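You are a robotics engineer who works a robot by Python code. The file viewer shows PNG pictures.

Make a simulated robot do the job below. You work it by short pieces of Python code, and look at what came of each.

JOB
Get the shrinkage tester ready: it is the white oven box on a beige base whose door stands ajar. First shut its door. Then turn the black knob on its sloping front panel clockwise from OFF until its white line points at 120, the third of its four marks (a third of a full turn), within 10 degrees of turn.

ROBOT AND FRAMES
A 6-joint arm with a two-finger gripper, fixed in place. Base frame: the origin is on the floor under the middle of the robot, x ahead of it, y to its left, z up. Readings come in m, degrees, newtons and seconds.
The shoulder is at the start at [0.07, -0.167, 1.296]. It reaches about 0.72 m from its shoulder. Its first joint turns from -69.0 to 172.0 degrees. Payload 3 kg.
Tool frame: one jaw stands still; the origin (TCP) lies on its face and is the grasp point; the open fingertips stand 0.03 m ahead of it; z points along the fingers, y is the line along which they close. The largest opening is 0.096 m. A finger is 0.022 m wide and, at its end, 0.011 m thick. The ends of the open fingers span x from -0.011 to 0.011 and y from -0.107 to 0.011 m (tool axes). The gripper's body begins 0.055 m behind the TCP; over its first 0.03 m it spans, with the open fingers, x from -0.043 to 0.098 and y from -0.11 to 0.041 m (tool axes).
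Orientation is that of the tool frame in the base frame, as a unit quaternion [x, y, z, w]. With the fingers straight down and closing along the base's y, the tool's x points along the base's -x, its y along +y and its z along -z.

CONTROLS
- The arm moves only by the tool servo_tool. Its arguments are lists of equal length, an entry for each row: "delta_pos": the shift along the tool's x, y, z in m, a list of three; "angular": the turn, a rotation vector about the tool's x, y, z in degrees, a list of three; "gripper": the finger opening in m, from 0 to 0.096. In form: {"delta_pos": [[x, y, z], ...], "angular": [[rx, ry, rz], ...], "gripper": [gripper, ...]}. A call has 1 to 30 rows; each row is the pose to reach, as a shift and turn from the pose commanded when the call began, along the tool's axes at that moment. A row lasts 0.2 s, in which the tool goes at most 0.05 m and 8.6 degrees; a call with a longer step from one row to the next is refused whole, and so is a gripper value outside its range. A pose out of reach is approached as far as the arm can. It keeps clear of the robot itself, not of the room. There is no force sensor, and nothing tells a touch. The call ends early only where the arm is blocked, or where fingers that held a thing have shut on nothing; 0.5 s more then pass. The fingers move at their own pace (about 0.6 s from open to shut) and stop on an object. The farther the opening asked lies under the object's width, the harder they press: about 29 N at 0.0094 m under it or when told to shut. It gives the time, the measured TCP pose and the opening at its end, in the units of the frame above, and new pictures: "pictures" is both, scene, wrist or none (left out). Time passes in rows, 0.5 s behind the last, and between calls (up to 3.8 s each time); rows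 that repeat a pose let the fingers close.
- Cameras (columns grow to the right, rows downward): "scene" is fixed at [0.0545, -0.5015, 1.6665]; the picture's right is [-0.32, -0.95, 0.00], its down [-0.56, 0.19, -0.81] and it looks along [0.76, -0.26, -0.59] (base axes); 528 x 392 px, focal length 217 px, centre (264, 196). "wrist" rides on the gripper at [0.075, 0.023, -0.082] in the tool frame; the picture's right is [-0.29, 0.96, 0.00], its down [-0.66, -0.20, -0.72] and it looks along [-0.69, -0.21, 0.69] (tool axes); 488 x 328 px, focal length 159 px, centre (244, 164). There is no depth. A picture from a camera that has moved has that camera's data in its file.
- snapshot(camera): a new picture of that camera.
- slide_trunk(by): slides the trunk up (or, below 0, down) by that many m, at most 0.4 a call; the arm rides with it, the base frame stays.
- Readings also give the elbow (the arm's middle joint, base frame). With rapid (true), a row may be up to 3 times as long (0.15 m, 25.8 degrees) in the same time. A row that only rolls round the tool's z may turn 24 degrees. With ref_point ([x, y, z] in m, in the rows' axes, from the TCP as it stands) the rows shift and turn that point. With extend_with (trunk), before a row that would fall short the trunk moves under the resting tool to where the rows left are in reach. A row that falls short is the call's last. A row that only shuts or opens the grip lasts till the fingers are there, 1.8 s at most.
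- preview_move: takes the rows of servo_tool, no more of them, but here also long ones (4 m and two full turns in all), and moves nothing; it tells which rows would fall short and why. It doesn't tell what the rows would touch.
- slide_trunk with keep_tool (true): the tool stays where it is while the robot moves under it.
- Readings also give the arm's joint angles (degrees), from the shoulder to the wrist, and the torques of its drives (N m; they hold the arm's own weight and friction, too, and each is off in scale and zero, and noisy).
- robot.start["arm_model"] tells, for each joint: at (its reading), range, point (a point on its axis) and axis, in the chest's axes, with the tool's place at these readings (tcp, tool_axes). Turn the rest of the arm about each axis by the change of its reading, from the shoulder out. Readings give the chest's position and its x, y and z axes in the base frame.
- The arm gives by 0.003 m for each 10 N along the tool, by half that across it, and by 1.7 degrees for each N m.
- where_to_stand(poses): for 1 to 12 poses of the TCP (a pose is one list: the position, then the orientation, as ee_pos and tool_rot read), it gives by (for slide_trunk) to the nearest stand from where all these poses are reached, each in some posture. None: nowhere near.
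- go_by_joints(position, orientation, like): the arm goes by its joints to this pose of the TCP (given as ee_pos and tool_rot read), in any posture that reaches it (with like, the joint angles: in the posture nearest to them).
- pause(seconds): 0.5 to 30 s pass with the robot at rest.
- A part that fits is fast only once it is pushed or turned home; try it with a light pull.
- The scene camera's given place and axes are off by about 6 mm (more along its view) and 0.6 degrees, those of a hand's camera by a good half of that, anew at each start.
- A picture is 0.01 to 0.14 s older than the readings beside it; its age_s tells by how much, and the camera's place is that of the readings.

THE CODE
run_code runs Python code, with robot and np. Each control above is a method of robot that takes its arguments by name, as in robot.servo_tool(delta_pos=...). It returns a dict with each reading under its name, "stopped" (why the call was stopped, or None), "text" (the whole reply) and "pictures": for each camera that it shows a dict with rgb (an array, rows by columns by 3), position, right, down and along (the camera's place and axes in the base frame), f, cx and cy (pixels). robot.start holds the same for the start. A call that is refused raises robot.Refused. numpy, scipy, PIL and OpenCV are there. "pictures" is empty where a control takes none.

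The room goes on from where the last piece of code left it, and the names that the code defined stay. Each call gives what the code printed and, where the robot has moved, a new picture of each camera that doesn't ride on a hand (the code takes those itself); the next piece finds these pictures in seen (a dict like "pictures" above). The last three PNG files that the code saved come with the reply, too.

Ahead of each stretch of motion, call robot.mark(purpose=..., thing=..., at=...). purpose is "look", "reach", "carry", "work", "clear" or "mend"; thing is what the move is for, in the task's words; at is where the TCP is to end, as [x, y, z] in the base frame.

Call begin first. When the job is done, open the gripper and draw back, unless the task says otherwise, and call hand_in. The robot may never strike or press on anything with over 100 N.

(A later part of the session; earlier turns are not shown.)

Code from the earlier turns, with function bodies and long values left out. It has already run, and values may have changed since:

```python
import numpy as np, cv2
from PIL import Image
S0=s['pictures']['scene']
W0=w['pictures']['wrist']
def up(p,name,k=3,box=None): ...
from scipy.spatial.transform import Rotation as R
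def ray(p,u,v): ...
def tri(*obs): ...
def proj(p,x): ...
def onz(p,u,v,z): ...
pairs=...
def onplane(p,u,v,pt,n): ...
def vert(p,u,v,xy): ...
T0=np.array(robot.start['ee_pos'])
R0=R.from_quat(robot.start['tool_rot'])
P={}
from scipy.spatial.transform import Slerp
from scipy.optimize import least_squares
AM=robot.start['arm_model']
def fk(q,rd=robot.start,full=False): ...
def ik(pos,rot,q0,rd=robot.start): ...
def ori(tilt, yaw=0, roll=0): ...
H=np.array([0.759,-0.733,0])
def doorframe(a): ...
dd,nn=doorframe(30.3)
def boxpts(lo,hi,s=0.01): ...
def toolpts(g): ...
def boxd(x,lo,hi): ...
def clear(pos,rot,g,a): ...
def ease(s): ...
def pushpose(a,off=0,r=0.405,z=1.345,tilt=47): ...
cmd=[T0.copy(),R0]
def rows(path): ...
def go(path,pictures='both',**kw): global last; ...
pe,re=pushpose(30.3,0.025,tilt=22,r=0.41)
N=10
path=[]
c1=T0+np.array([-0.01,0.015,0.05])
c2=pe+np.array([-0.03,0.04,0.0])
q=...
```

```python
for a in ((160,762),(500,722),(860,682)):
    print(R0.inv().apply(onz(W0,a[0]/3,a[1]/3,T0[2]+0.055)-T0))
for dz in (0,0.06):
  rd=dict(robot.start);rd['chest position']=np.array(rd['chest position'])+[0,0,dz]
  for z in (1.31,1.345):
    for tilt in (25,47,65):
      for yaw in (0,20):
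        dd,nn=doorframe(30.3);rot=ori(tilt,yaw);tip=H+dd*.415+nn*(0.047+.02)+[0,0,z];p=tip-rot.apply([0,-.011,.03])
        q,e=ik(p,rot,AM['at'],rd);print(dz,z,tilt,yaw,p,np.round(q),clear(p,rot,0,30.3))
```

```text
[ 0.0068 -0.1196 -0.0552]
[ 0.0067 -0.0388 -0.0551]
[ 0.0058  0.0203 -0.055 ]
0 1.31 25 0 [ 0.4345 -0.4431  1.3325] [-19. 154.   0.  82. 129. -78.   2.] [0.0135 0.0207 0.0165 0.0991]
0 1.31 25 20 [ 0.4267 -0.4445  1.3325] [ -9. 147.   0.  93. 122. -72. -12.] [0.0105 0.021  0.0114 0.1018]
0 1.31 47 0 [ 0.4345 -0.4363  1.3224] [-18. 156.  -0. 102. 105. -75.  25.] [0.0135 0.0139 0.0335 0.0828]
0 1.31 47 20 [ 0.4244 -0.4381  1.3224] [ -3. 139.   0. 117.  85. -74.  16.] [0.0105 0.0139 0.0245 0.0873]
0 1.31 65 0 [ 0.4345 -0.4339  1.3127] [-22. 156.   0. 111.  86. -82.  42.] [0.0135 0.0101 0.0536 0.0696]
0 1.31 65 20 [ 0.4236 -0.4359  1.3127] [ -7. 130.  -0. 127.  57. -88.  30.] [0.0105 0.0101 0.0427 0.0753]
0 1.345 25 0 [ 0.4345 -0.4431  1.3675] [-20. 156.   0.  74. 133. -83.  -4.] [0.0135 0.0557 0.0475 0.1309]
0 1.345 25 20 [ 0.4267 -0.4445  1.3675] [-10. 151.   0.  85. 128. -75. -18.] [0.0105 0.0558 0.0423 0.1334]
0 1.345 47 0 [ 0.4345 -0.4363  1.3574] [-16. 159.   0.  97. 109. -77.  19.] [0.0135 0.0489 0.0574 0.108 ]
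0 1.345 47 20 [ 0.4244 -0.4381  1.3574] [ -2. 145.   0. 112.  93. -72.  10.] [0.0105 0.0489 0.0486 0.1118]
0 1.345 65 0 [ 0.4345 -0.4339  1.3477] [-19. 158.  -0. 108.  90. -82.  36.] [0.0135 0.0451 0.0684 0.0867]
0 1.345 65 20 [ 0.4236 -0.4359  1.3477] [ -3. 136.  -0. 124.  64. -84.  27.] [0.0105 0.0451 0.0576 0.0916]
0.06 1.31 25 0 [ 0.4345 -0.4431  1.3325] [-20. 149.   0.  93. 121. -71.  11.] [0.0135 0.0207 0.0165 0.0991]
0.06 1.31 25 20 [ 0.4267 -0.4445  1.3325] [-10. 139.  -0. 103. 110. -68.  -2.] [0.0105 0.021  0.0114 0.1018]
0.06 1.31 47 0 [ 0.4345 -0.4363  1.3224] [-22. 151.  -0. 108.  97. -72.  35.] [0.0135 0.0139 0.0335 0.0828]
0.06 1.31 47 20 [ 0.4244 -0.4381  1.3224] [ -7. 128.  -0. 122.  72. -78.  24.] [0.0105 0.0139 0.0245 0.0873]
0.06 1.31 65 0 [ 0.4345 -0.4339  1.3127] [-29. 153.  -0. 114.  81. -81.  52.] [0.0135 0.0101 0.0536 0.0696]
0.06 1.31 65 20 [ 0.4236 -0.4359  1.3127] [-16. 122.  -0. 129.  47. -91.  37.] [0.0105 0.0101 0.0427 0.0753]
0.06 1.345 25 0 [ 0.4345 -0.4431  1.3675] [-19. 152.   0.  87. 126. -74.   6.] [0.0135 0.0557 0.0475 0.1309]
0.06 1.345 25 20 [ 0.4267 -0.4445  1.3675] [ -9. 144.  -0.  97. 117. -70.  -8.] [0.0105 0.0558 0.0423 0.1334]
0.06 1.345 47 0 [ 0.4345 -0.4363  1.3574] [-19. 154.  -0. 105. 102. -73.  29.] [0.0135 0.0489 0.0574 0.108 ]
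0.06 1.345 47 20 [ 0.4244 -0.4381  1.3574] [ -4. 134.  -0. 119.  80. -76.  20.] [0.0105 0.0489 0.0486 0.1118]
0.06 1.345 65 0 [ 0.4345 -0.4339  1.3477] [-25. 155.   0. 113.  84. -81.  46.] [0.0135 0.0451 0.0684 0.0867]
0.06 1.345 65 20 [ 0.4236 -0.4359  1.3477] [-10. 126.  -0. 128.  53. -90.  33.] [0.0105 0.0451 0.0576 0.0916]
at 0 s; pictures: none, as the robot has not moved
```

```python
b=onz(S0,206,262.5,T0[2]+0.057);t=vert(S0,205,251,b[:2]);print(b,t,onz(S0,200,233,t[2]))
def pushpose(a,off=0,r=0.405,z=1.335):
    dd,nn=doorframe(a);k=max(0,a)/30.3;rot=ori(50+10*k,22*k)
    tip=H+dd*r+nn*(0.047+off)+[0,0,z]
    return tip-rot.apply([-0.011,-0.011,0.03]),rot
pe,re=pushpose(30.3,0.03)
N=13;path=[];q=AM['at']
c1=T0+np.array([-0.03,0.02,0.02]);c2=pe+np.array([-0.06,0.03,0.0])
for i in range(1,N+1):
    s=ease(i/N)
    p=(1-s)**3*T0+3*(1-s)**2*s*c1+3*(1-s)*s*s*c2+s**3*pe
    r=Slerp([0,1],R.concatenate([R0,re]))(s);g=max(0,0.096*(1-i/4))
    path.append((p,r,g));q,e=ik(p,r,q);print(p,np.round(q),round(e,4),clear(p,r,min(.096,max(0,0.096*(1-(i-2)/4))),30.3))
for a in (30,25,20,10,0):
    p,r=pushpose(a);q,e=ik(p,r,q);print(a,p,np.round(q),round(e,4),clear(p,r,0,a),fk(q,full=True)[2][3])
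print(robot.preview_move(**rows(path))['text'])
```

```text
[ 0.3205 -0.4794  1.3359] [ 0.3207 -0.4825  1.3664] [ 0.3673 -0.4782  1.3664]
[ 0.3459 -0.3841  1.2799] [  9. 129.  -0. 108. 129. -87.  14.] 0.0 [0.0234 0.0631 0.0022 0.069 ]
[ 0.3425 -0.382   1.283 ] [ 11. 129.   0. 111. 127. -87.  15.] 0.0 [0.0251 0.0646 0.0068 0.077 ]
[ 0.3393 -0.3802  1.288 ] [ 12. 130.   0. 115. 124. -87.  17.] 0.0 [0.0386 0.0671 0.0121 0.0891]
[ 0.3383 -0.3802  1.295 ] [ 14. 132.   0. 119. 120. -86.  18.] 0.0 [0.0499 0.0749 0.0158 0.104 ]
[ 0.3409 -0.3829  1.3035] [ 14. 135.  -0. 121. 116. -84.  18.] 0.0 [0.0594 0.0825 0.0177 0.1189]
[ 0.3479 -0.3886  1.3126] [ 13. 138.   0. 123. 111. -82.  18.] 0.0 [0.0676 0.0853 0.0291 0.1275]
[ 0.3589 -0.3967  1.3215] [ 11. 139.   0. 125. 105. -81.  19.] 0.0 [0.053  0.0727 0.0441 0.1302]
[ 0.3728 -0.4062  1.3292] [  9. 139.   0. 125.  97. -80.  19.] 0.0 [0.0379 0.0607 0.0537 0.1277]
[ 0.388  -0.4158  1.3348] [  6. 138.  -0. 125.  88. -80.  20.] 0.0 [0.0234 0.0495 0.0571 0.1206]
[ 0.4026 -0.4245  1.3384] [  4. 137.  -0. 125.  80. -80.  21.] 0.0 [0.0109 0.039  0.0556 0.1106]
[ 0.4149 -0.4313  1.34  ] [  1. 136.   0. 124.  74. -81.  22.] 0.0 [0.0109 0.0351 0.0521 0.1007]
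[ 0.4232 -0.4356  1.3404] [ -1. 135.   0. 123.  69. -81.  22.] 0.0 [0.0114 0.0356 0.0484 0.0933]
[ 0.4262 -0.4371  1.3405] [ -2. 135.   0. 123.  68. -81.  23.] 0.0 [0.0116 0.0359 0.047  0.0906]
30 [ 0.4099 -0.4647  1.3405] [  4. 120.  -0. 123.  59. -90.  14.] 0.0 [-0.0183  0.036   0.0313  0.0766] [ 0.0876 -0.3943  1.4297]
25 [ 0.3916 -0.4929  1.3414] [  9. 110.  -0. 120.  54. -97.   7.] 0.0 [-0.016   0.0363  0.0339  0.0752] [ 0.0825 -0.413   1.3911]
20 [ 0.3761 -0.523   1.3423] [  14.  102.    0.  115.   50. -102.   -1.] 0.0 [-0.0135  0.0366  0.037   0.0753] [ 0.0832 -0.423   1.3583]
10 [ 0.3535 -0.5874  1.3441] [  15.  100.   -0.  101.   48. -101.   -8.] 0.0 [-0.0075  0.0374  0.0439  0.0779] [ 0.0847 -0.4254  1.3468]
0 [ 0.343  -0.6559  1.3459] [ -0. 113.   0.  80.  63. -85.  -8.] 0.0 [-0.001   0.0381  0.0508  0.0833] [ 0.0979 -0.4085  1.399 ]
every row is in reach
at 0 s; pictures: scene
```

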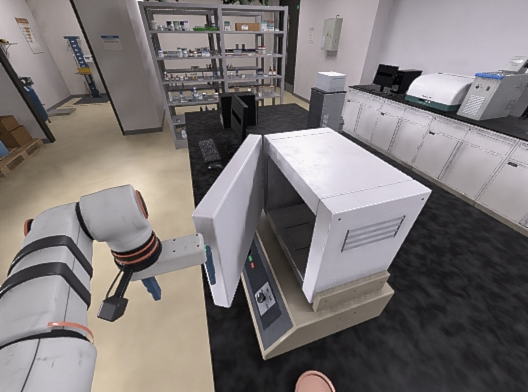

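```python
def pushpose(a,off=0,r=0.41,z=1.335):
    dd,nn=doorframe(a);k=max(0,a)/30.3;rot=ori(50+10*k,22*k**1.5)
    tip=H+dd*r+nn*(0.047+off)+[0,0,z]
    return tip-rot.apply([0.011,-0.011,0.03]),rot
pe,re=pushpose(30.3,0.022)
N=12;path=[];q=AM['at'];mx=0;mc=1
c1=T0+np.array([-0.02,0.015,0.02]);c2=pe+np.array([-0.055,0.025,0.0])
for i in range(1,N+1):
    s=ease(i/N)
    p=(1-s)**3*T0+3*(1-s)**2*s*c1+3*(1-s)*s*s*c2+s**3*pe
    r=Slerp([0,1],R.concatenate([R0,re]))(s);g=max(0,0.096*(1-i/4))
    path.append((p,r,g));q,e=ik(p,r,q);mx=max(mx,q[1])
    if i>1: mc=min(mc,clear(p,r,min(.096,max(0,0.096*(1-(i-2)/4))),30.3).min())
pv=robot.preview_move(**rows(path))['text'];print(pv,mx,mc)
if 'every row' in pv and mc>0.003:
    robot.mark(purpose='reach',thing='door of the shrinkage tester',at=pe.tolist())
    r1=go(path);S1=r1['pictures']['scene'];W1=r1['pictures']['wrist']
    up(S1,'s.png',3);up(W1,'w.png',3)
```

```text
every row is in reach 143.14516588479816 0.005382988818591561
time_s: 2.9
ee_pos: [0.4377, -0.4342, 1.3432]
tool_rot: [-0.165, 0.85, -0.492, 0.095]
finger_gap: 0.0
joint angles: [-4.5, 141.0, 0.0, 120.9, 71.6, -76.2, 24.2]
joint torques: [11.35, 4.07, -0.14, -5.72, -0.88, -0.65, -0.16]
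elbow: [0.113, -0.331, 1.4966]
joints allow a turn about the tool's z of: [140.0, -190.0]
trunk travel left (down, up): [-0.874, 0.066]
chest position: [0.0004, -0.0024, 1.2975]
chest axes: [[1.0, 0.0, -0.0005], [0.0, 1.0, 0.0023], [0.0005, -0.0023, 1.0]]
at 3 s; pictures: scene, s.png, w.png
```

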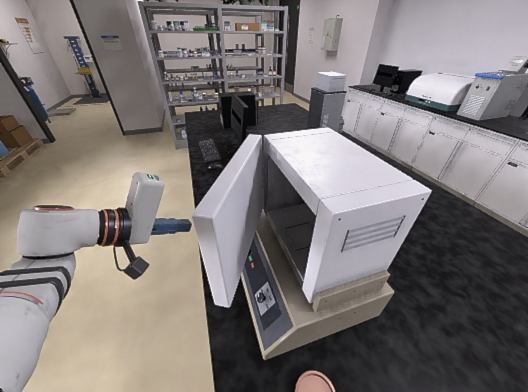

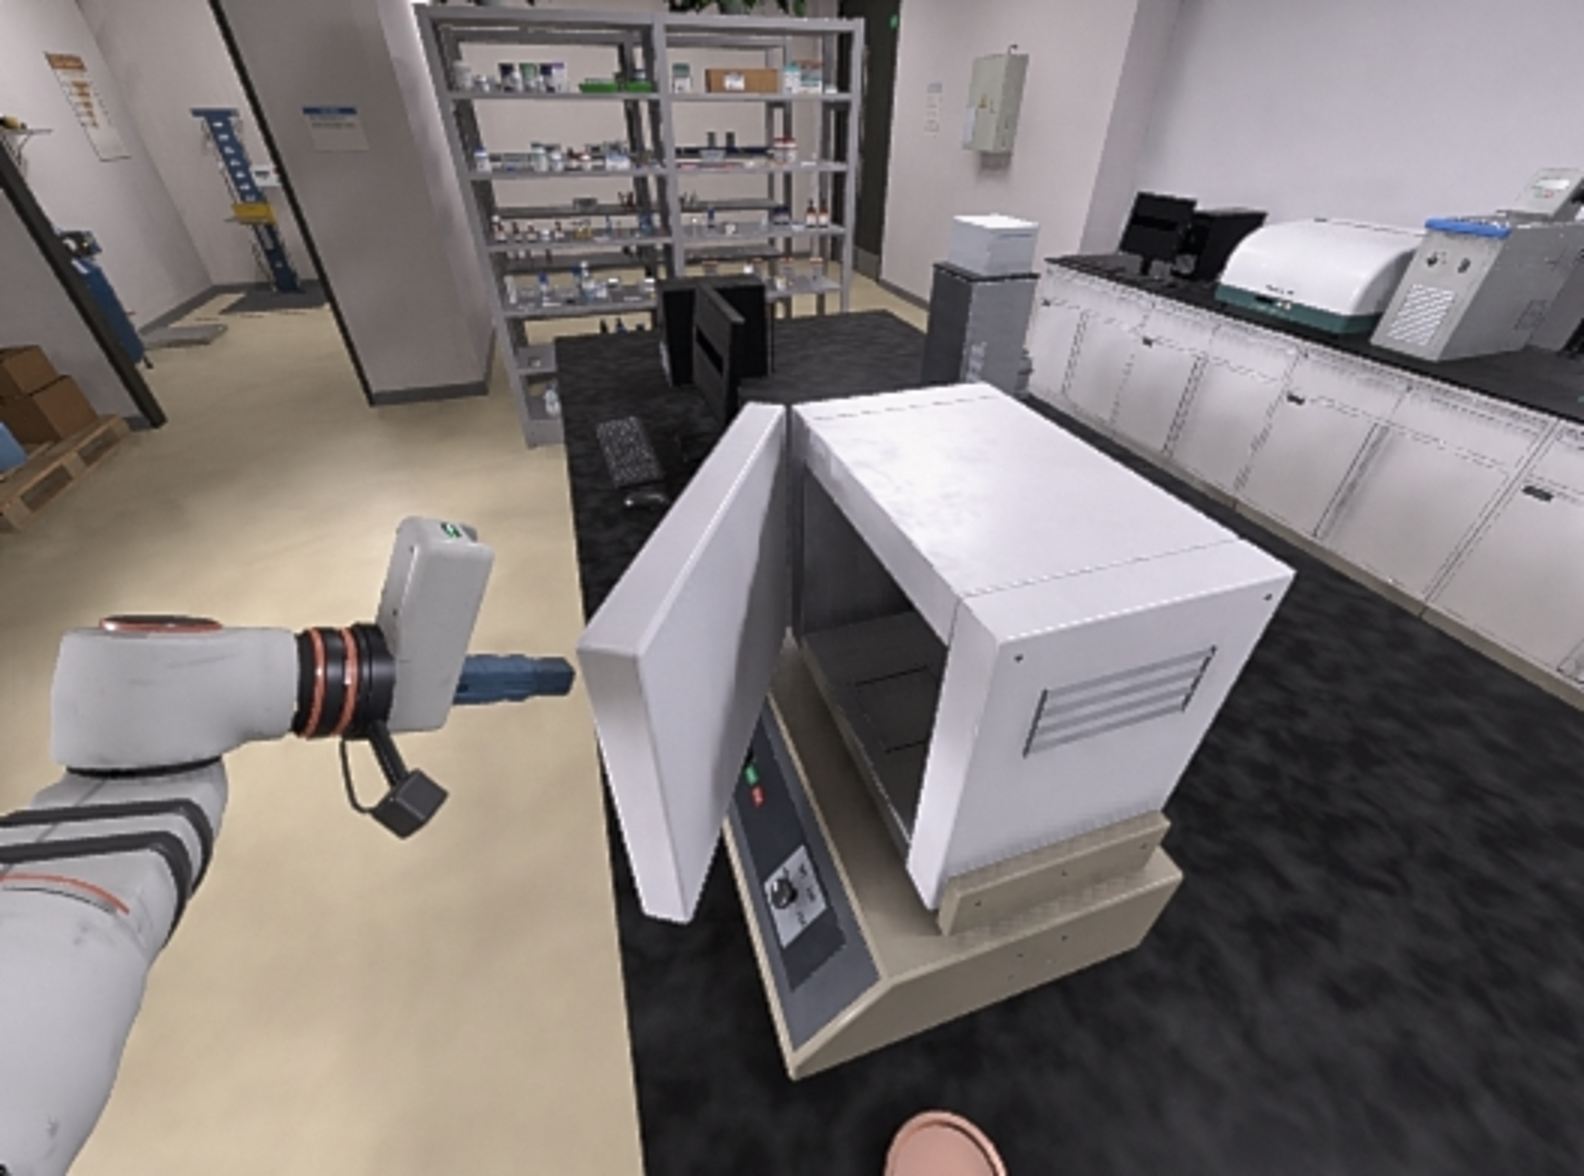

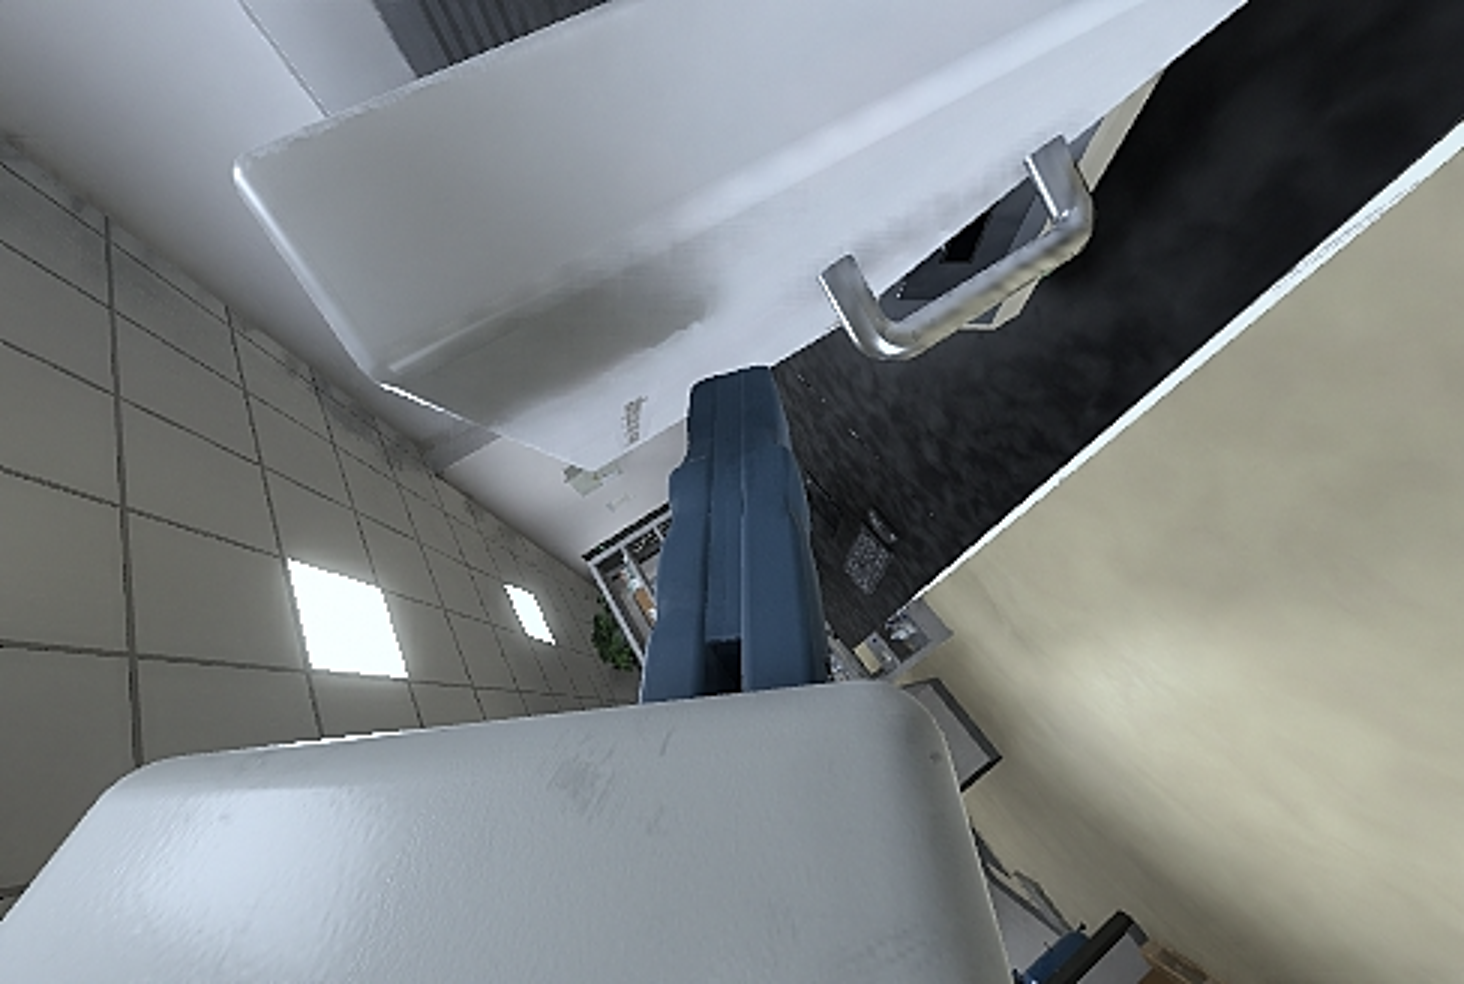

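```python
print(tri((W0,150+445/8,120+345/8),(W1,1043/3,148/3)))
print(tri((W0,150+335/8,120+780/8),(W1,836/3,265/3)))
print(tri((W0,150+590/8,120+365/8),(W1,1075/3,232/3)))
print(tri((W0,150+555/8,120+780/8),(W1,885/3,345/3)))
print(tri((S0,578/3,648/3),(W1,378/3,380/3)))
print(tri((S0,640/3,653/3),(W1,232/3,165/3)))
print(tri((S0,748/3,402/3),(W1,592/3,471/3)))
T1=np.array(r1['ee_pos']);R1=R.from_quat(r1['tool_rot'])
for q in ([0.011,0.011,0.03],[0.011,-0.011,0.03],[-0.011,-0.011,0.03]): print(T1+R1.apply(q),proj(S1,T1+R1.apply(q))*3,proj(W1,T1+R1.apply(q))*3)
print(cmd[0],cmd[1].as_quat())
up(S1,'s.png',12,(140,200,210,250))
```

```text
(array([ 0.492 , -0.5178,  1.1135]), [0.0025, 0.0025])
(array([ 0.4867, -0.5154,  1.2427]), [0.0033, 0.0033])
(array([ 0.5262, -0.4889,  1.099 ]), [0.0031, 0.0031])
(array([ 0.5095, -0.4797,  1.2384]), [0.0005, 0.0005])
(array([ 0.3995, -0.4684,  1.3879]), [0.0033, 0.0033])
(array([ 0.3808, -0.5067,  1.3886]), [0.0027, 0.0027])
(array([ 0.7776, -0.6871,  1.391 ]), [0.0022, 0.0022])
[ 0.4351 -0.4574  1.3187] [574.3303 687.4541] [755.3101 347.9578]
[ 0.4393 -0.4675  1.3378] [583.0844 662.0905] [674.8014 370.0771]
[ 0.4597 -0.4593  1.3378] [570.0013 647.0073] [702.67   432.2341]
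[ 0.4382 -0.4333  1.3405] [-0.1652  0.8501 -0.4908  0.0954]
at 3 s; pictures: s.png
```

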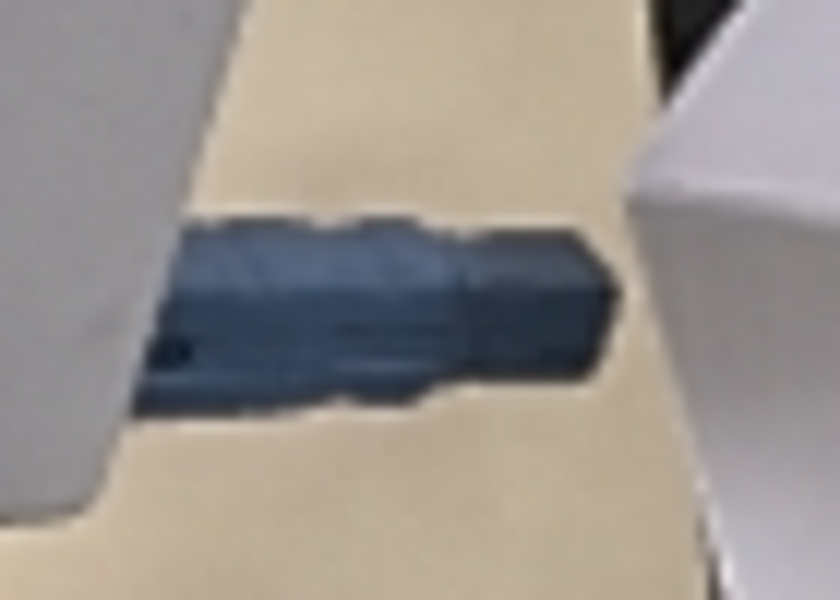

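```python
cmd[0]=T1.copy()
path=[];q=r1['joint angles'];N=18
a0=30.3+np.degrees(0.022/0.41)
for i in range(1,N+1):
    s=ease(i/N);a=a0+(1.0-a0)*s
    p,r=pushpose(min(a,30.3),np.radians(max(0,a-30.3))*0.41,z=1.3375)
    path.append((p,r,0.0))
pv=robot.preview_move(**rows(path))['text'];print(pv)
if 'every row' in pv:
    robot.mark(purpose='work',thing='door of the shrinkage tester',at=pushpose(0,z=1.3375)[0].tolist())
    r2=go(path);S2=r2['pictures']['scene'];W2=r2['pictures']['wrist']
    up(S2,'s.png',3);up(W2,'w.png',3);print(cmd[0])
```

```text
every row is in reach
time_s: 7.5
ee_pos: [0.3616, -0.6457, 1.3475]
tool_rot: [-0.003, 0.904, -0.427, 0.0]
finger_gap: 0.0
joint angles: [-5.4, 118.1, 0.0, 80.8, 68.0, -82.9, -4.7]
joint torques: [9.17, 8.58, -0.13, -3.77, -1.04, 0.16, -0.05]
elbow: [0.1088, -0.3984, 1.4164]
joints allow a turn about the tool's z of: [170.0, -160.0]
trunk travel left (down, up): [-0.874, 0.066]
chest position: [-0.0002, -0.003, 1.2966]
chest axes: [[1.0, 0.0, -0.0001], [0.0, 1.0, 0.0031], [0.0001, -0.0031, 1.0]]
[ 0.3608 -0.6487  1.3482]
at 8 s; pictures: scene, s.png, w.png
```

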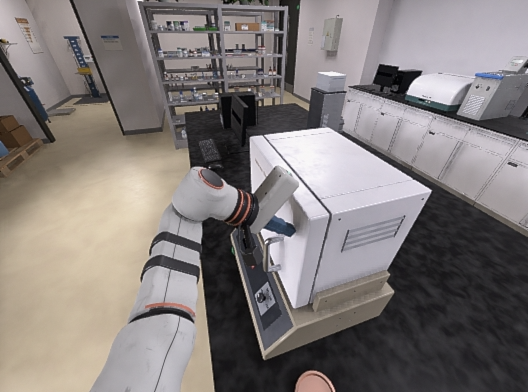

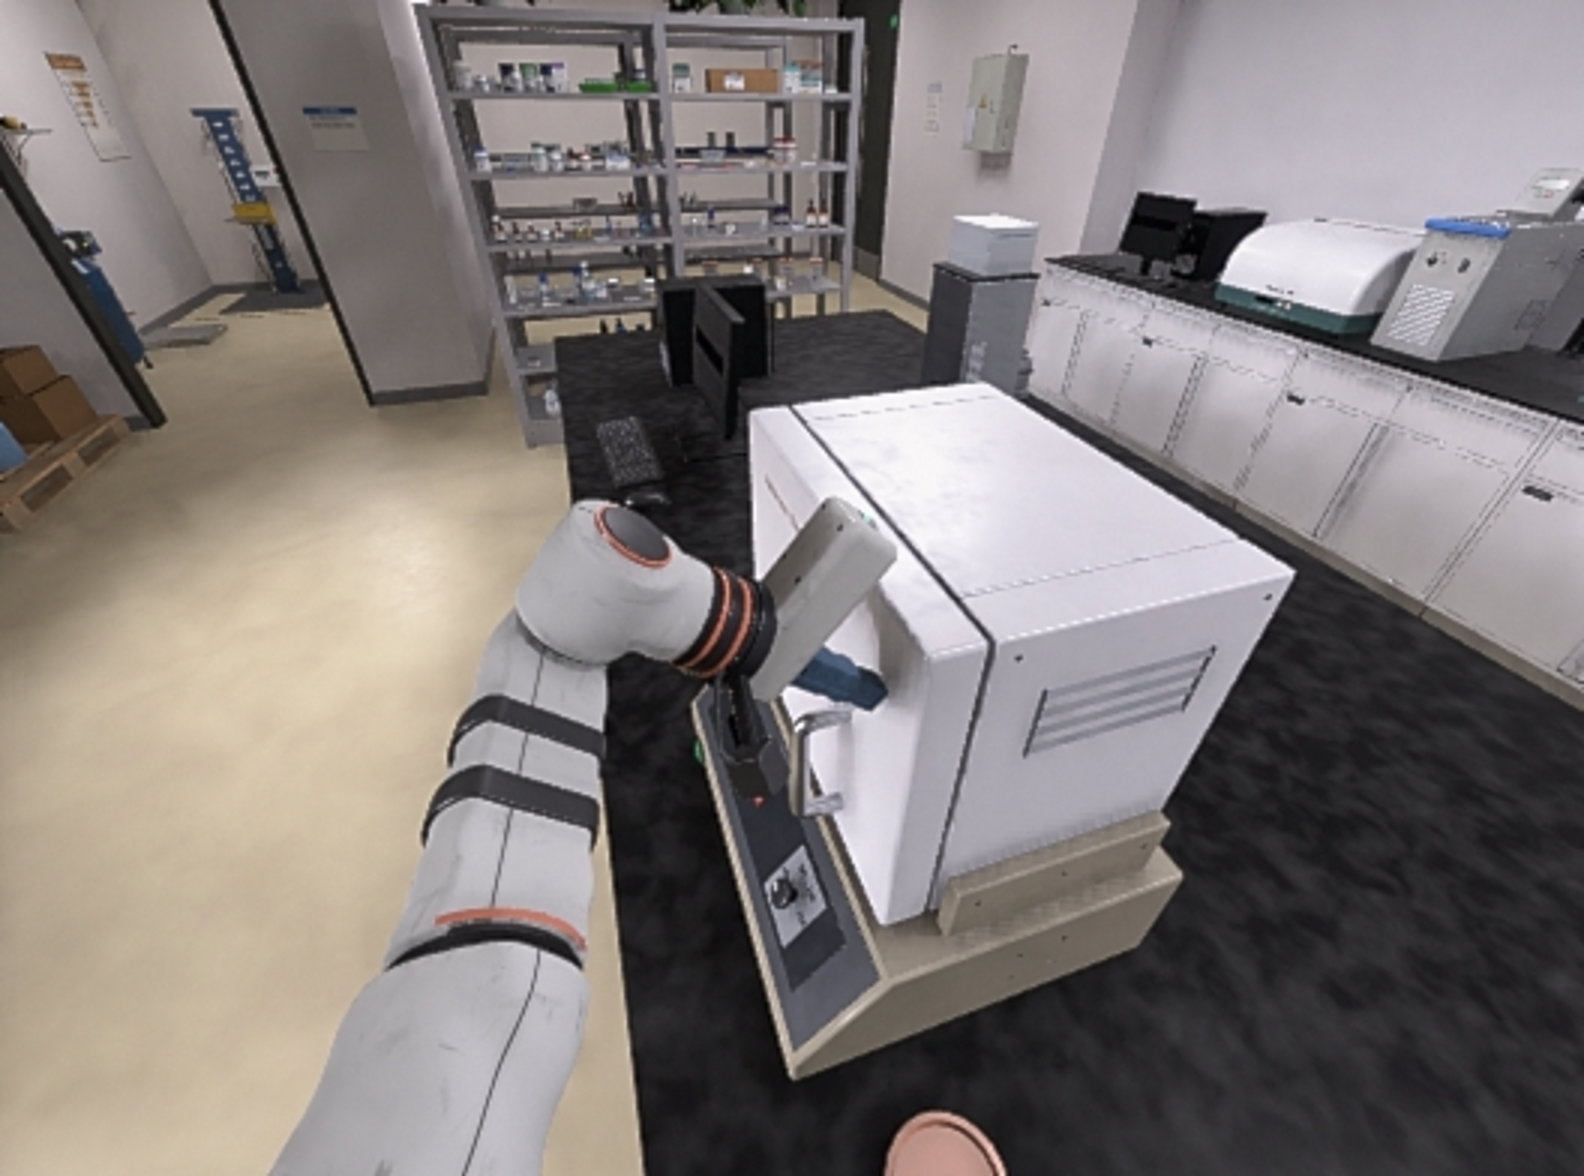

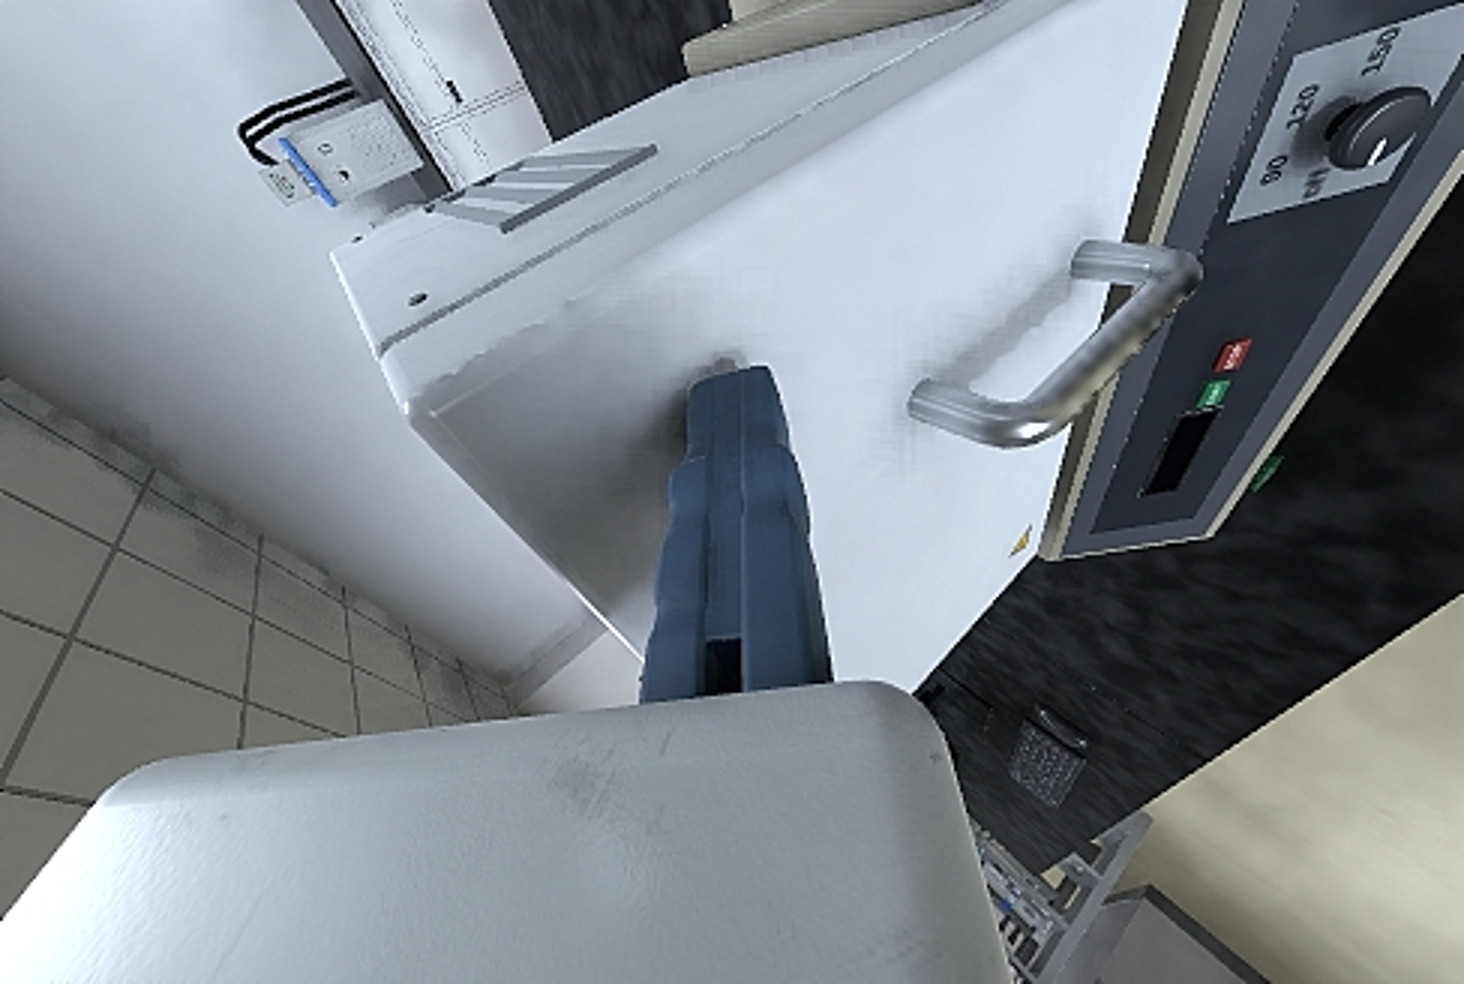

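```python
def rect(p,o,ex,ey,xr,yr,s):
    xs=np.arange(xr[0],xr[1],s);ys=np.arange(yr[1],yr[0],-s)
    X,Y=np.meshgrid(xs,ys);Q=np.array(o)+X[...,None]*np.array(ex)+Y[...,None]*np.array(ey)
    d=Q-p['position'];z=d@p['along']
    u=p['cx']+p['f']*(d@p['right'])/z-0.5;v=p['cy']+p['f']*(d@p['down'])/z-0.5
    return cv2.remap(np.ascontiguousarray(p['rgb']).astype(np.uint8),u.astype(np.float32),v.astype(np.float32),cv2.INTER_CUBIC)
def seam(S):
    im=rect(S,[0,0,1.387],[1,0,0],[0,1,0],(0.28,0.80),(-0.80,-0.64),0.0004)
    g=im.astype(float).mean(2)
    for x in (0.335,0.37,0.40,0.55,0.62,0.70,0.74):
        c=int((x-0.28)/0.0004);pr=g[:,c-25:c+25].mean(1);ys=-0.64-0.0004*np.arange(len(pr))
        m=(ys<-0.715)&(ys>-0.748);bg=np.percentile(pr[m],75);d=np.clip(bg-pr[m],0,None)
        print(x,'centre %.4f'%((d**2@ys[m])/(d**2).sum()),'dark width %.4f'%(d.sum()*0.0004/(bg-60)),round(pr[m].min()))
    return im
Image.fromarray(seam(S2)).save('s.png');up(S2,'s2.png',10,(280,180,350,260))
for rd in (robot.start,r1,r2):
    p,r,pts,axs=fk(rd['joint angles'],rd,True)
    tip=p+r.apply([0,-.01,.03])
    print('FK-ee',p-rd['ee_pos'],'tau',rd['joint torques'])
    print(' per N +y',np.array([-np.cross(tip-a,[0,1,0])@b for a,b in zip(pts,axs)]))
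    com=p+r.apply([0,-.01,-.09]);print(' per kg hand',np.array([-np.cross(com-a,[0,0,-9.81])@b for a,b in zip(pts,axs)]))
```

```text
0.335 centre -0.7274 dark width 0.0059 50
0.37 centre -0.7280 dark width 0.0069 43
0.4 centre -0.7284 dark width 0.0065 65
0.55 centre -0.7301 dark width 0.0056 86
0.62 centre -0.7308 dark width 0.0052 99
0.7 centre -0.7321 dark width 0.0053 101
0.74 centre -0.7326 dark width 0.0055 99
FK-ee [-0.0009  0.0038  0.0028] tau [8.36, 5.75, -0.18, -4.55, -0.72, -0.09, -0.09]
 per N +y [ 0.      0.0834  0.     -0.1825 -0.2126 -0.0508 -0.    ]
 per kg hand [ 2.7155  2.1815  0.     -1.7166 -0.6546 -0.0236  0.    ]
FK-ee [0.     0.0046 0.0015] tau [11.35, 4.07, -0.14, -5.72, -0.88, -0.65, -0.16]
 per N +y [-0.0001 -0.0707  0.     -0.2184  0.0027 -0.1133  0.0038]
 per kg hand [ 3.3378  1.9153  0.     -2.2769 -1.0186 -0.3707  0.0001]
FK-ee [-0.001   0.0035  0.0015] tau [9.17, 8.58, -0.13, -3.77, -1.04, 0.16, -0.05]
 per N +y [ 0.0001 -0.0685  0.     -0.228  -0.0867  0.0094  0.0001]
 per kg hand [ 2.8529  4.0264  0.     -1.3086 -1.1679  0.0645  0.0002]
at 8 s; pictures: s.png, s2.png
```

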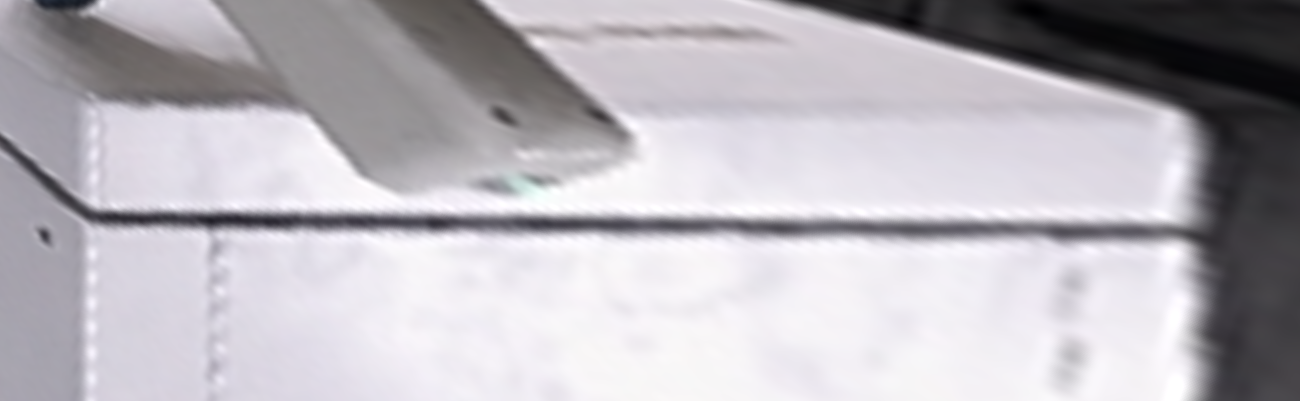

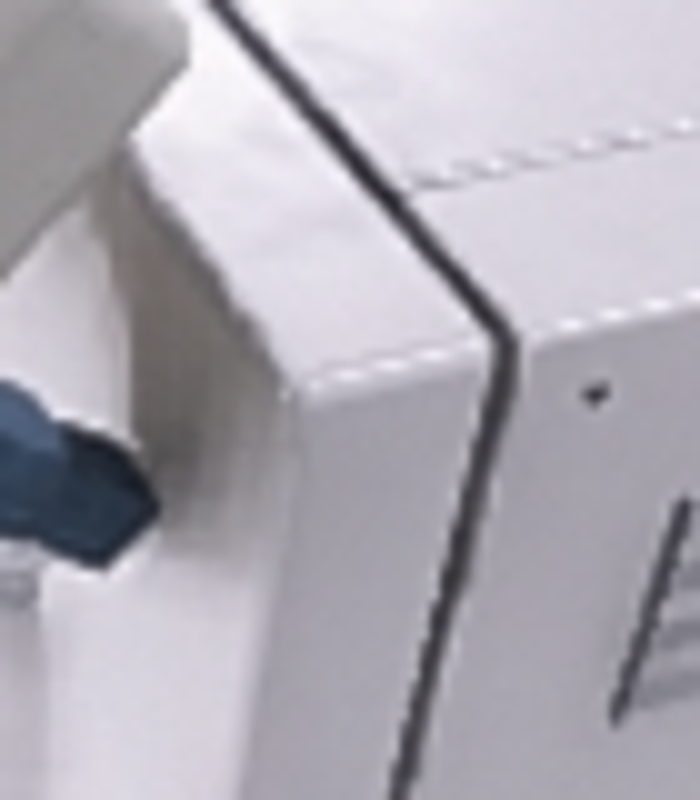

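```python
up(W2,'w.png',10,(388,0,488,145));up(W2,'w2.png',8,(100,70,270,160));up(S2,'s.png',10,(235,225,320,335))
```

```text
at 8 s; pictures: w.png, w2.png, s.png
```

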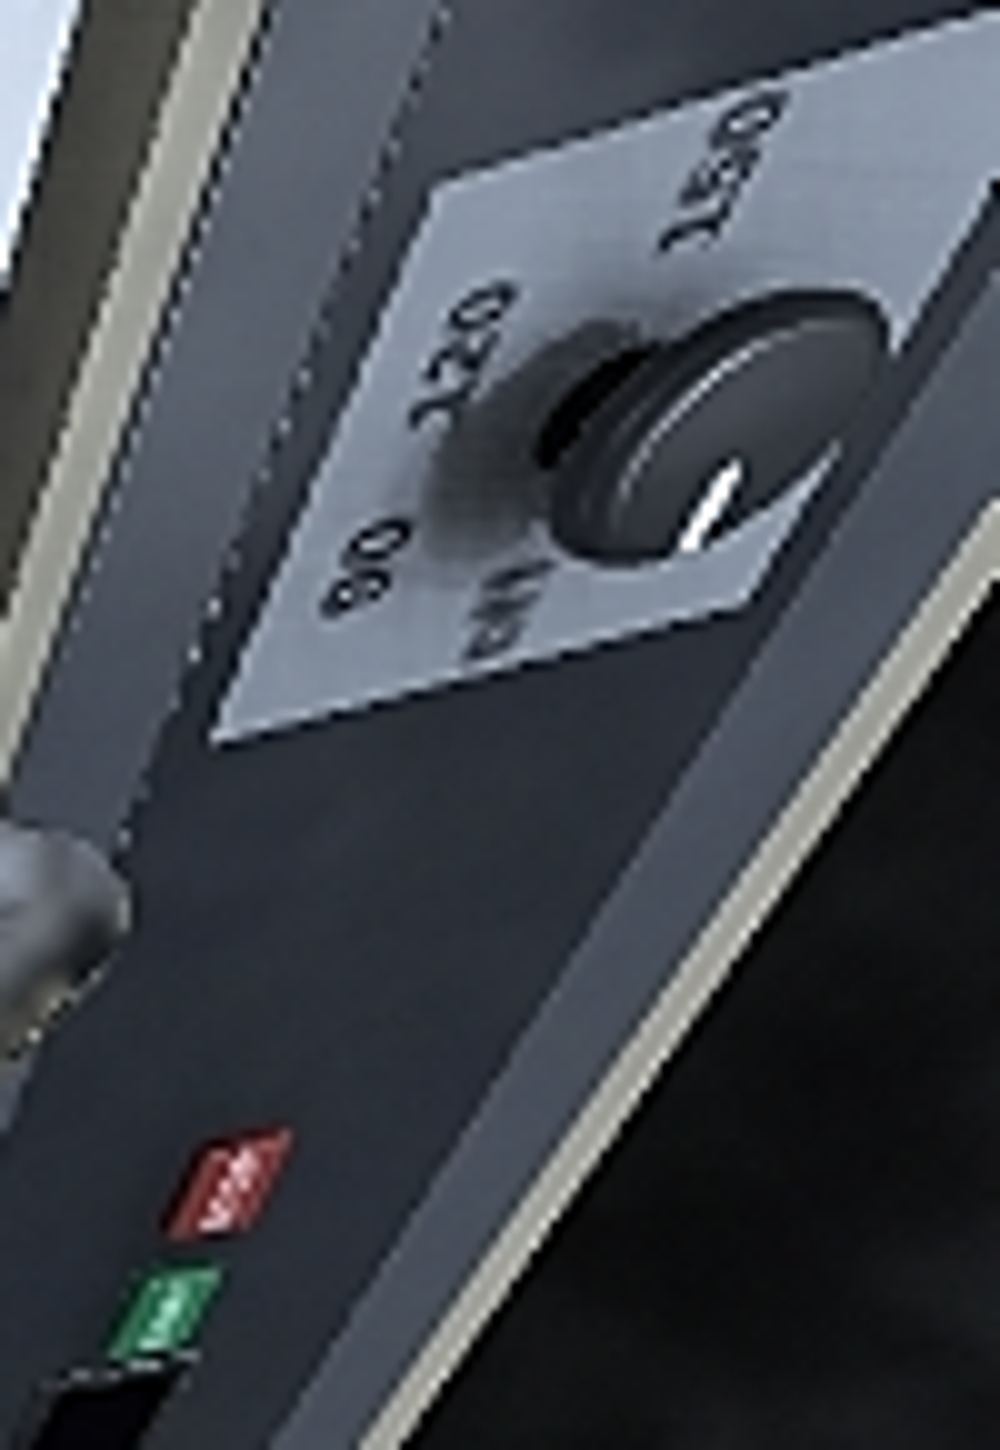

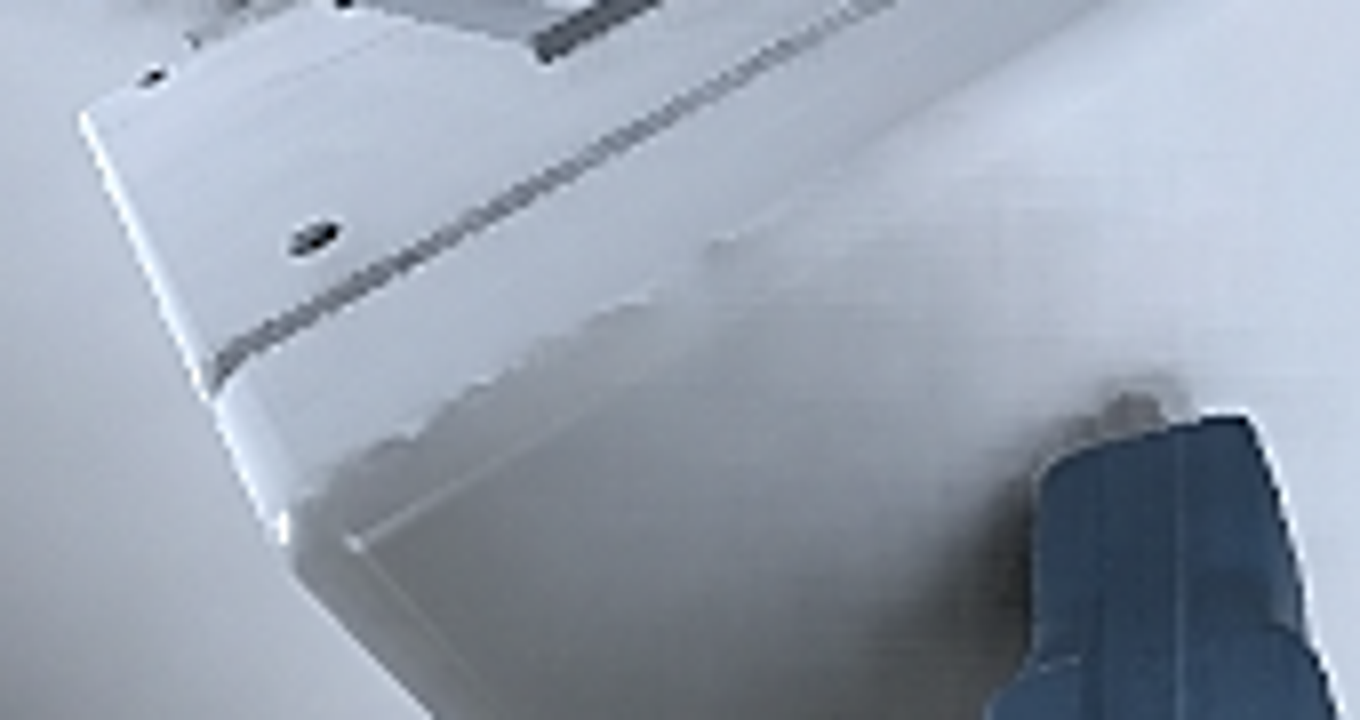

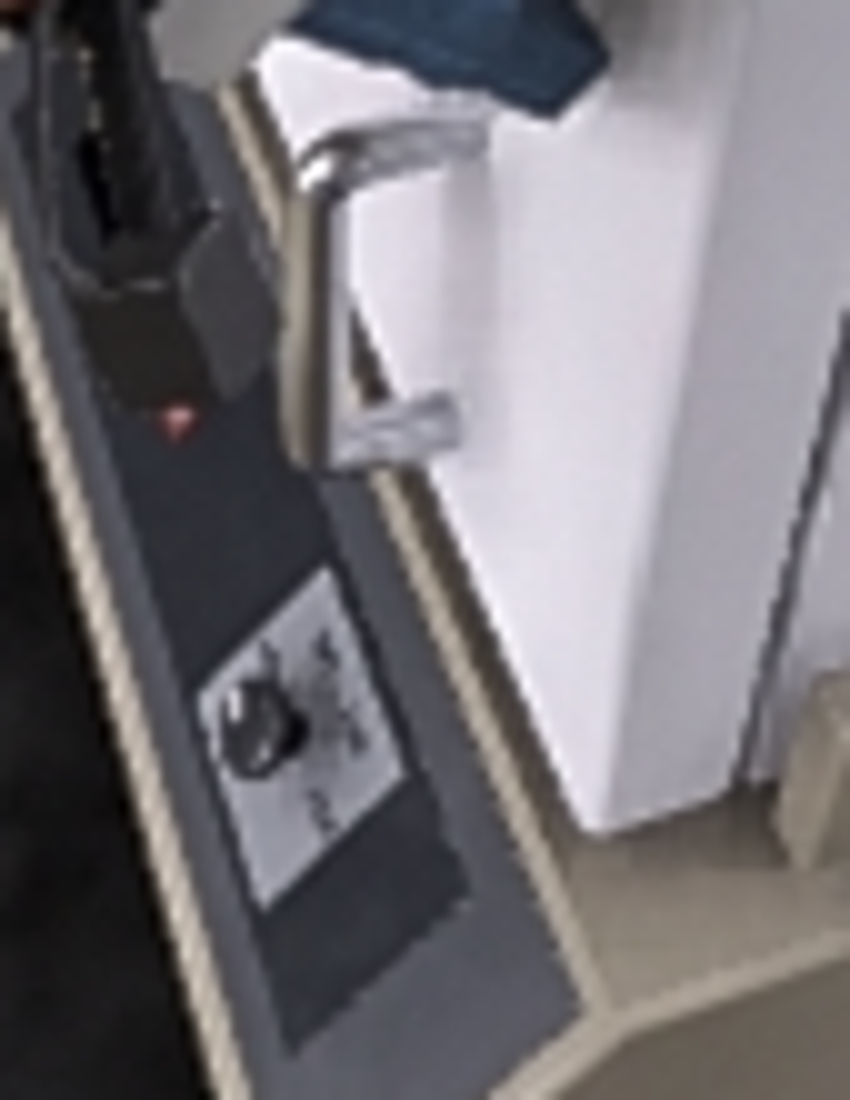

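```python
views={'S':(S0,None),'W0':(W0,robot.start),'W1':(W1,r1),'W2':(W2,r2)}
def c(o,k,*a): return (o[0]+a[0]/k,o[1]+a[1]/k)
w0=lambda *a:c((120,70),8,*a); s0=lambda *a:c((240,270),12,*a); w2=lambda *a:c((388,0),10,*a); t3=lambda *a:c((0,0),3,*a)
F={'p_ln':{'W0':w0(381,200),'S':s0(256,553)},
'p_hn':{'W0':w0(187,326),'S':s0(428,387),'W2':w2(433,188)},
'p_hf':{'W0':w0(342,513),'S':s0(333,140),'W2':w2(210,748)},
'p_lf':{'W0':w0(503,383),'S':s0(175,295),'W2':w2(748,604)},
'knob':{'W0':w0(384,361),'S':s0(238,335),'W2':w2(748,438)},
'screw':{'S':c((280,180),10,595,394),'W2':c((100,70),8,315,238)},
'screw2':{'S':t3(1268,597),'W2':c((100,70),8,152,77)},
'boxback':{'S':t3(1295,572),'W2':c((100,70),8,80,117)},
'hf_top':{'S':c((235,225),10,487,125),'W2':t3(918,400)},
'hf_bot':{'S':c((235,225),10,457,420),'W2':t3(1080,260)},
'dk1':{'W0':w0(305,48),'S':c((235,225),10,292,1055)},
'dk2':{'W0':w0(50,200),'S':c((235,225),10,472,893)},
'red':{'S':c((180,200),6,435,392),'W2':w2(230,1185)},
'green':{'S':c((180,200),6,424,350),'W2':w2(167,1312)},
'dto':{'S':t3(578,648),'W1':t3(378,380)},'dti':{'S':t3(640,653),'W1':t3(232,165)},'dfo':{'S':t3(748,402),'W1':t3(592,471)},
}
for k in ('panel lo','panel hi','door bottom outer','door bottom inner','box bottom front','box bottom front inner'):
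    F[k]={'S':t3(*pairs[k][0]),'W0':t3(*pairs[k][1])}
TF=[([0.010,0.010,0.029],t3(770,366),[(r1,(140+597/12,200+380/12)),(r2,(280+105/10,180+570/10))]),
    ([0.010,-0.010,0.029],t3(692,383),[(r1,(140+620/12,200+292/12)),(r2,(280+160/10,180+508/10))])]
def adj(p,rd,x):
    if rd is None: dt=x[0:3];dr=R.from_rotvec(x[3:6])
    else:
        Rt=R.from_quat(rd['tool_rot']);dt=Rt.apply(x[6:9]);dr=R.from_rotvec(Rt.apply(x[9:12]))
    o=dict(p);o['position']=p['position']+dt
    for k in('right','down','along'):o[k]=dr.apply(p[k])
    return o
def bundle():
    global X,PT,V
    names=list(F);x0=np.r_[np.zeros(12),np.concatenate([tri(*[(views[v][0],*uv) for v,uv in F[k].items()])[0] for k in names]),np.concatenate([t[0] for t in TF])]
    def f(x):
        V={k:adj(p,rd,x) for k,(p,rd) in views.items()};e=[x[0:3]/0.005,x[3:6]/np.radians(.5),x[6:9]/0.003,x[9:12]/np.radians(.3)]
        for i,k in enumerate(names):
            s=0.4 if k.startswith(('p_','screw','red','green','dk')) else 1.2
            for v,uv in F[k].items(): e.append((proj(V[v],x[12+3*i:15+3*i])-uv)/s)
        for j,(q,wuv,obs) in enumerate(TF):
            y=x[12+3*len(names)+3*j:][:3];e.append((y-q)/0.0012)
            e.append((proj(V['W1'],T1+R1.apply(y))-wuv)/1.0)
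            for rd,uv in obs: e.append((proj(V['S'],rd['ee_pos']+R.from_quat(rd['tool_rot']).apply(y))-uv)/0.7)
        return np.concatenate(e)
    s=least_squares(f,x0,loss='soft_l1',x_scale=0.01);X=s.x;print('rms',np.sqrt(np.mean(s.fun**2)),np.abs(s.fun).max(),X[:3],np.degrees(X[3:6]),X[6:9],np.degrees(X[9:12]))
    PT={k:X[12+3*i:15+3*i] for i,k in enumerate(names)};V={k:adj(p,rd,X) for k,(p,rd) in views.items()}
    for k in PT: print(k,PT[k],[np.round(proj(V[v],PT[k])-uv,1).tolist() for v,uv in F[k].items()])
    print(X[12+3*len(names):])
bundle()
print('tip',r2['ee_pos']+R.from_quat(r2['tool_rot']).apply([0,-.011,.03]))
```

```text
rms 0.505351831410529 3.2727482348349923 [ 0.01   -0.0037  0.003 ] [-0.2811  0.2633  0.3549] [ 0.0022 -0.0028  0.0033] [ 0.2288 -0.0611 -0.3618]
p_ln [ 0.3784 -0.6037  0.9495] [[0.0, -0.3], [0.0, -0.4]]
p_hn [ 0.3787 -0.6502  1.005 ] [[-0.1, -0.4], [-0.1, 0.0], [0.0, 0.2]]
p_hf [ 0.4509 -0.6487  1.0073] [[0.1, 0.5], [-0.1, 0.1], [-0.1, -0.3]]
p_lf [ 0.4489 -0.6019  0.9549] [[0.1, 1.3], [0.0, 0.2], [-0.0, -0.1]]
knob [ 0.4126 -0.6088  0.9949] [[0.3, 0.9], [-0.2, -0.0], [-0.1, -0.5]]
screw [ 0.3198 -0.7486  1.3768] [[-0.0, -0.1], [0.0, -0.0]]
screw2 [ 0.3213 -0.9665  1.3765] [[-0.0, -0.1], [0.0, -0.1]]
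boxback [ 0.3237 -0.9852  1.3941] [[-0.1, -0.3], [0.0, -0.2]]
hf_top [ 0.4277 -0.6813  1.2374] [[-0.4, -0.5], [-0.0, -0.3]]
hf_bot [ 0.4322 -0.6834  1.0987] [[0.0, -0.0], [0.0, -0.0]]
dk1 [ 0.3347 -0.599   0.948 ] [[-0.0, 0.1], [-0.0, 0.1]]
dk2 [ 0.3366 -0.655   1.0106] [[0.0, -0.0], [0.0, -0.0]]
red [ 0.5379 -0.6207  0.9935] [[0.1, 0.1], [0.0, 0.1]]
green [ 0.5402 -0.6155  1.033 ] [[0.1, 0.1], [-0.0, 0.1]]
dto [ 0.4025 -0.473   1.3917] [[-0.5, -0.5], [0.0, -0.2]]
dti [ 0.3828 -0.5108  1.392 ] [[0.1, 0.2], [-0.0, 0.1]]
dfo [ 0.7777 -0.6871  1.3935] [[0.1, 0.0], [-0.0, 0.1]]
panel lo [ 0.2926 -0.5874  0.923 ] [[-0.1, 0.5], [-0.1, 0.4]]
panel hi [ 0.2908 -0.6682  1.0281] [[-0.0, 0.4], [-0.0, 0.3]]
door bottom outer [ 0.399  -0.4736  1.0602] [[-0.0, -0.4], [-0.0, -0.3]]
door bottom inner [ 0.3814 -0.5106  1.0567] [[-0.0, -0.2], [0.0, -0.1]]
box bottom front [ 0.3215 -0.7315  1.0562] [[-0.0, -0.0], [-0.0, -0.0]]
box bottom front inner [ 0.3672 -0.7311  1.0549] [[-0.0, -0.1], [-0.0, -0.1]]
[ 0.0096  0.0105  0.029   0.0102 -0.0095  0.0284]
tip [ 0.3617 -0.6759  1.3369]
at 8 s; pictures: none, as the robot has not moved
```

```python
p0,ro=cmd
path=[(p0+np.array([0,-0.011*s,0]),ro,0.0) for s in (0.4,0.8,1.0)]
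robot.mark(purpose='work',thing='door of the shrinkage tester',at=path[-1][0].tolist())
r3=go(path);S3=r3['pictures']['scene'];W3=r3['pictures']['wrist'];print(cmd[0])
Image.fromarray(seam(S3)).save('s.png');up(S3,'s2.png',10,(280,180,350,260));up(W3,'w2.png',8,(100,70,270,160))
```

```text
time_s: 8.4
ee_pos: [0.3617, -0.6518, 1.347]
tool_rot: [-0.004, 0.905, -0.425, -0.001]
finger_gap: 0.0
joint angles: [-7.7, 118.9, 0.0, 77.4, 69.9, -80.5, -6.4]
joint torques: [10.64, 9.21, 0.02, -6.84, -2.03, 0.76, -0.18]
elbow: [0.1151, -0.3961, 1.4208]
joints allow a turn about the tool's z of: [170.0, -160.0]
trunk travel left (down, up): [-0.874, 0.066]
chest position: [0.0006, 0.0027, 1.2968]
chest axes: [[1.0, 0.0005, 0.0], [-0.0005, 1.0, -0.0005], [0.0, 0.0005, 1.0]]
[ 0.3608 -0.6597  1.3482]
0.335 centre -0.7274 dark width 0.0059 50
0.37 centre -0.7280 dark width 0.0069 43
0.4 centre -0.7285 dark width 0.0065 66
0.55 centre -0.7301 dark width 0.0056 86
0.62 centre -0.7308 dark width 0.0053 98
0.7 centre -0.7321 dark width 0.0054 102
0.74 centre -0.7326 dark width 0.0056 99
at 8 s; pictures: scene, s.png, s2.png, w2.png
```

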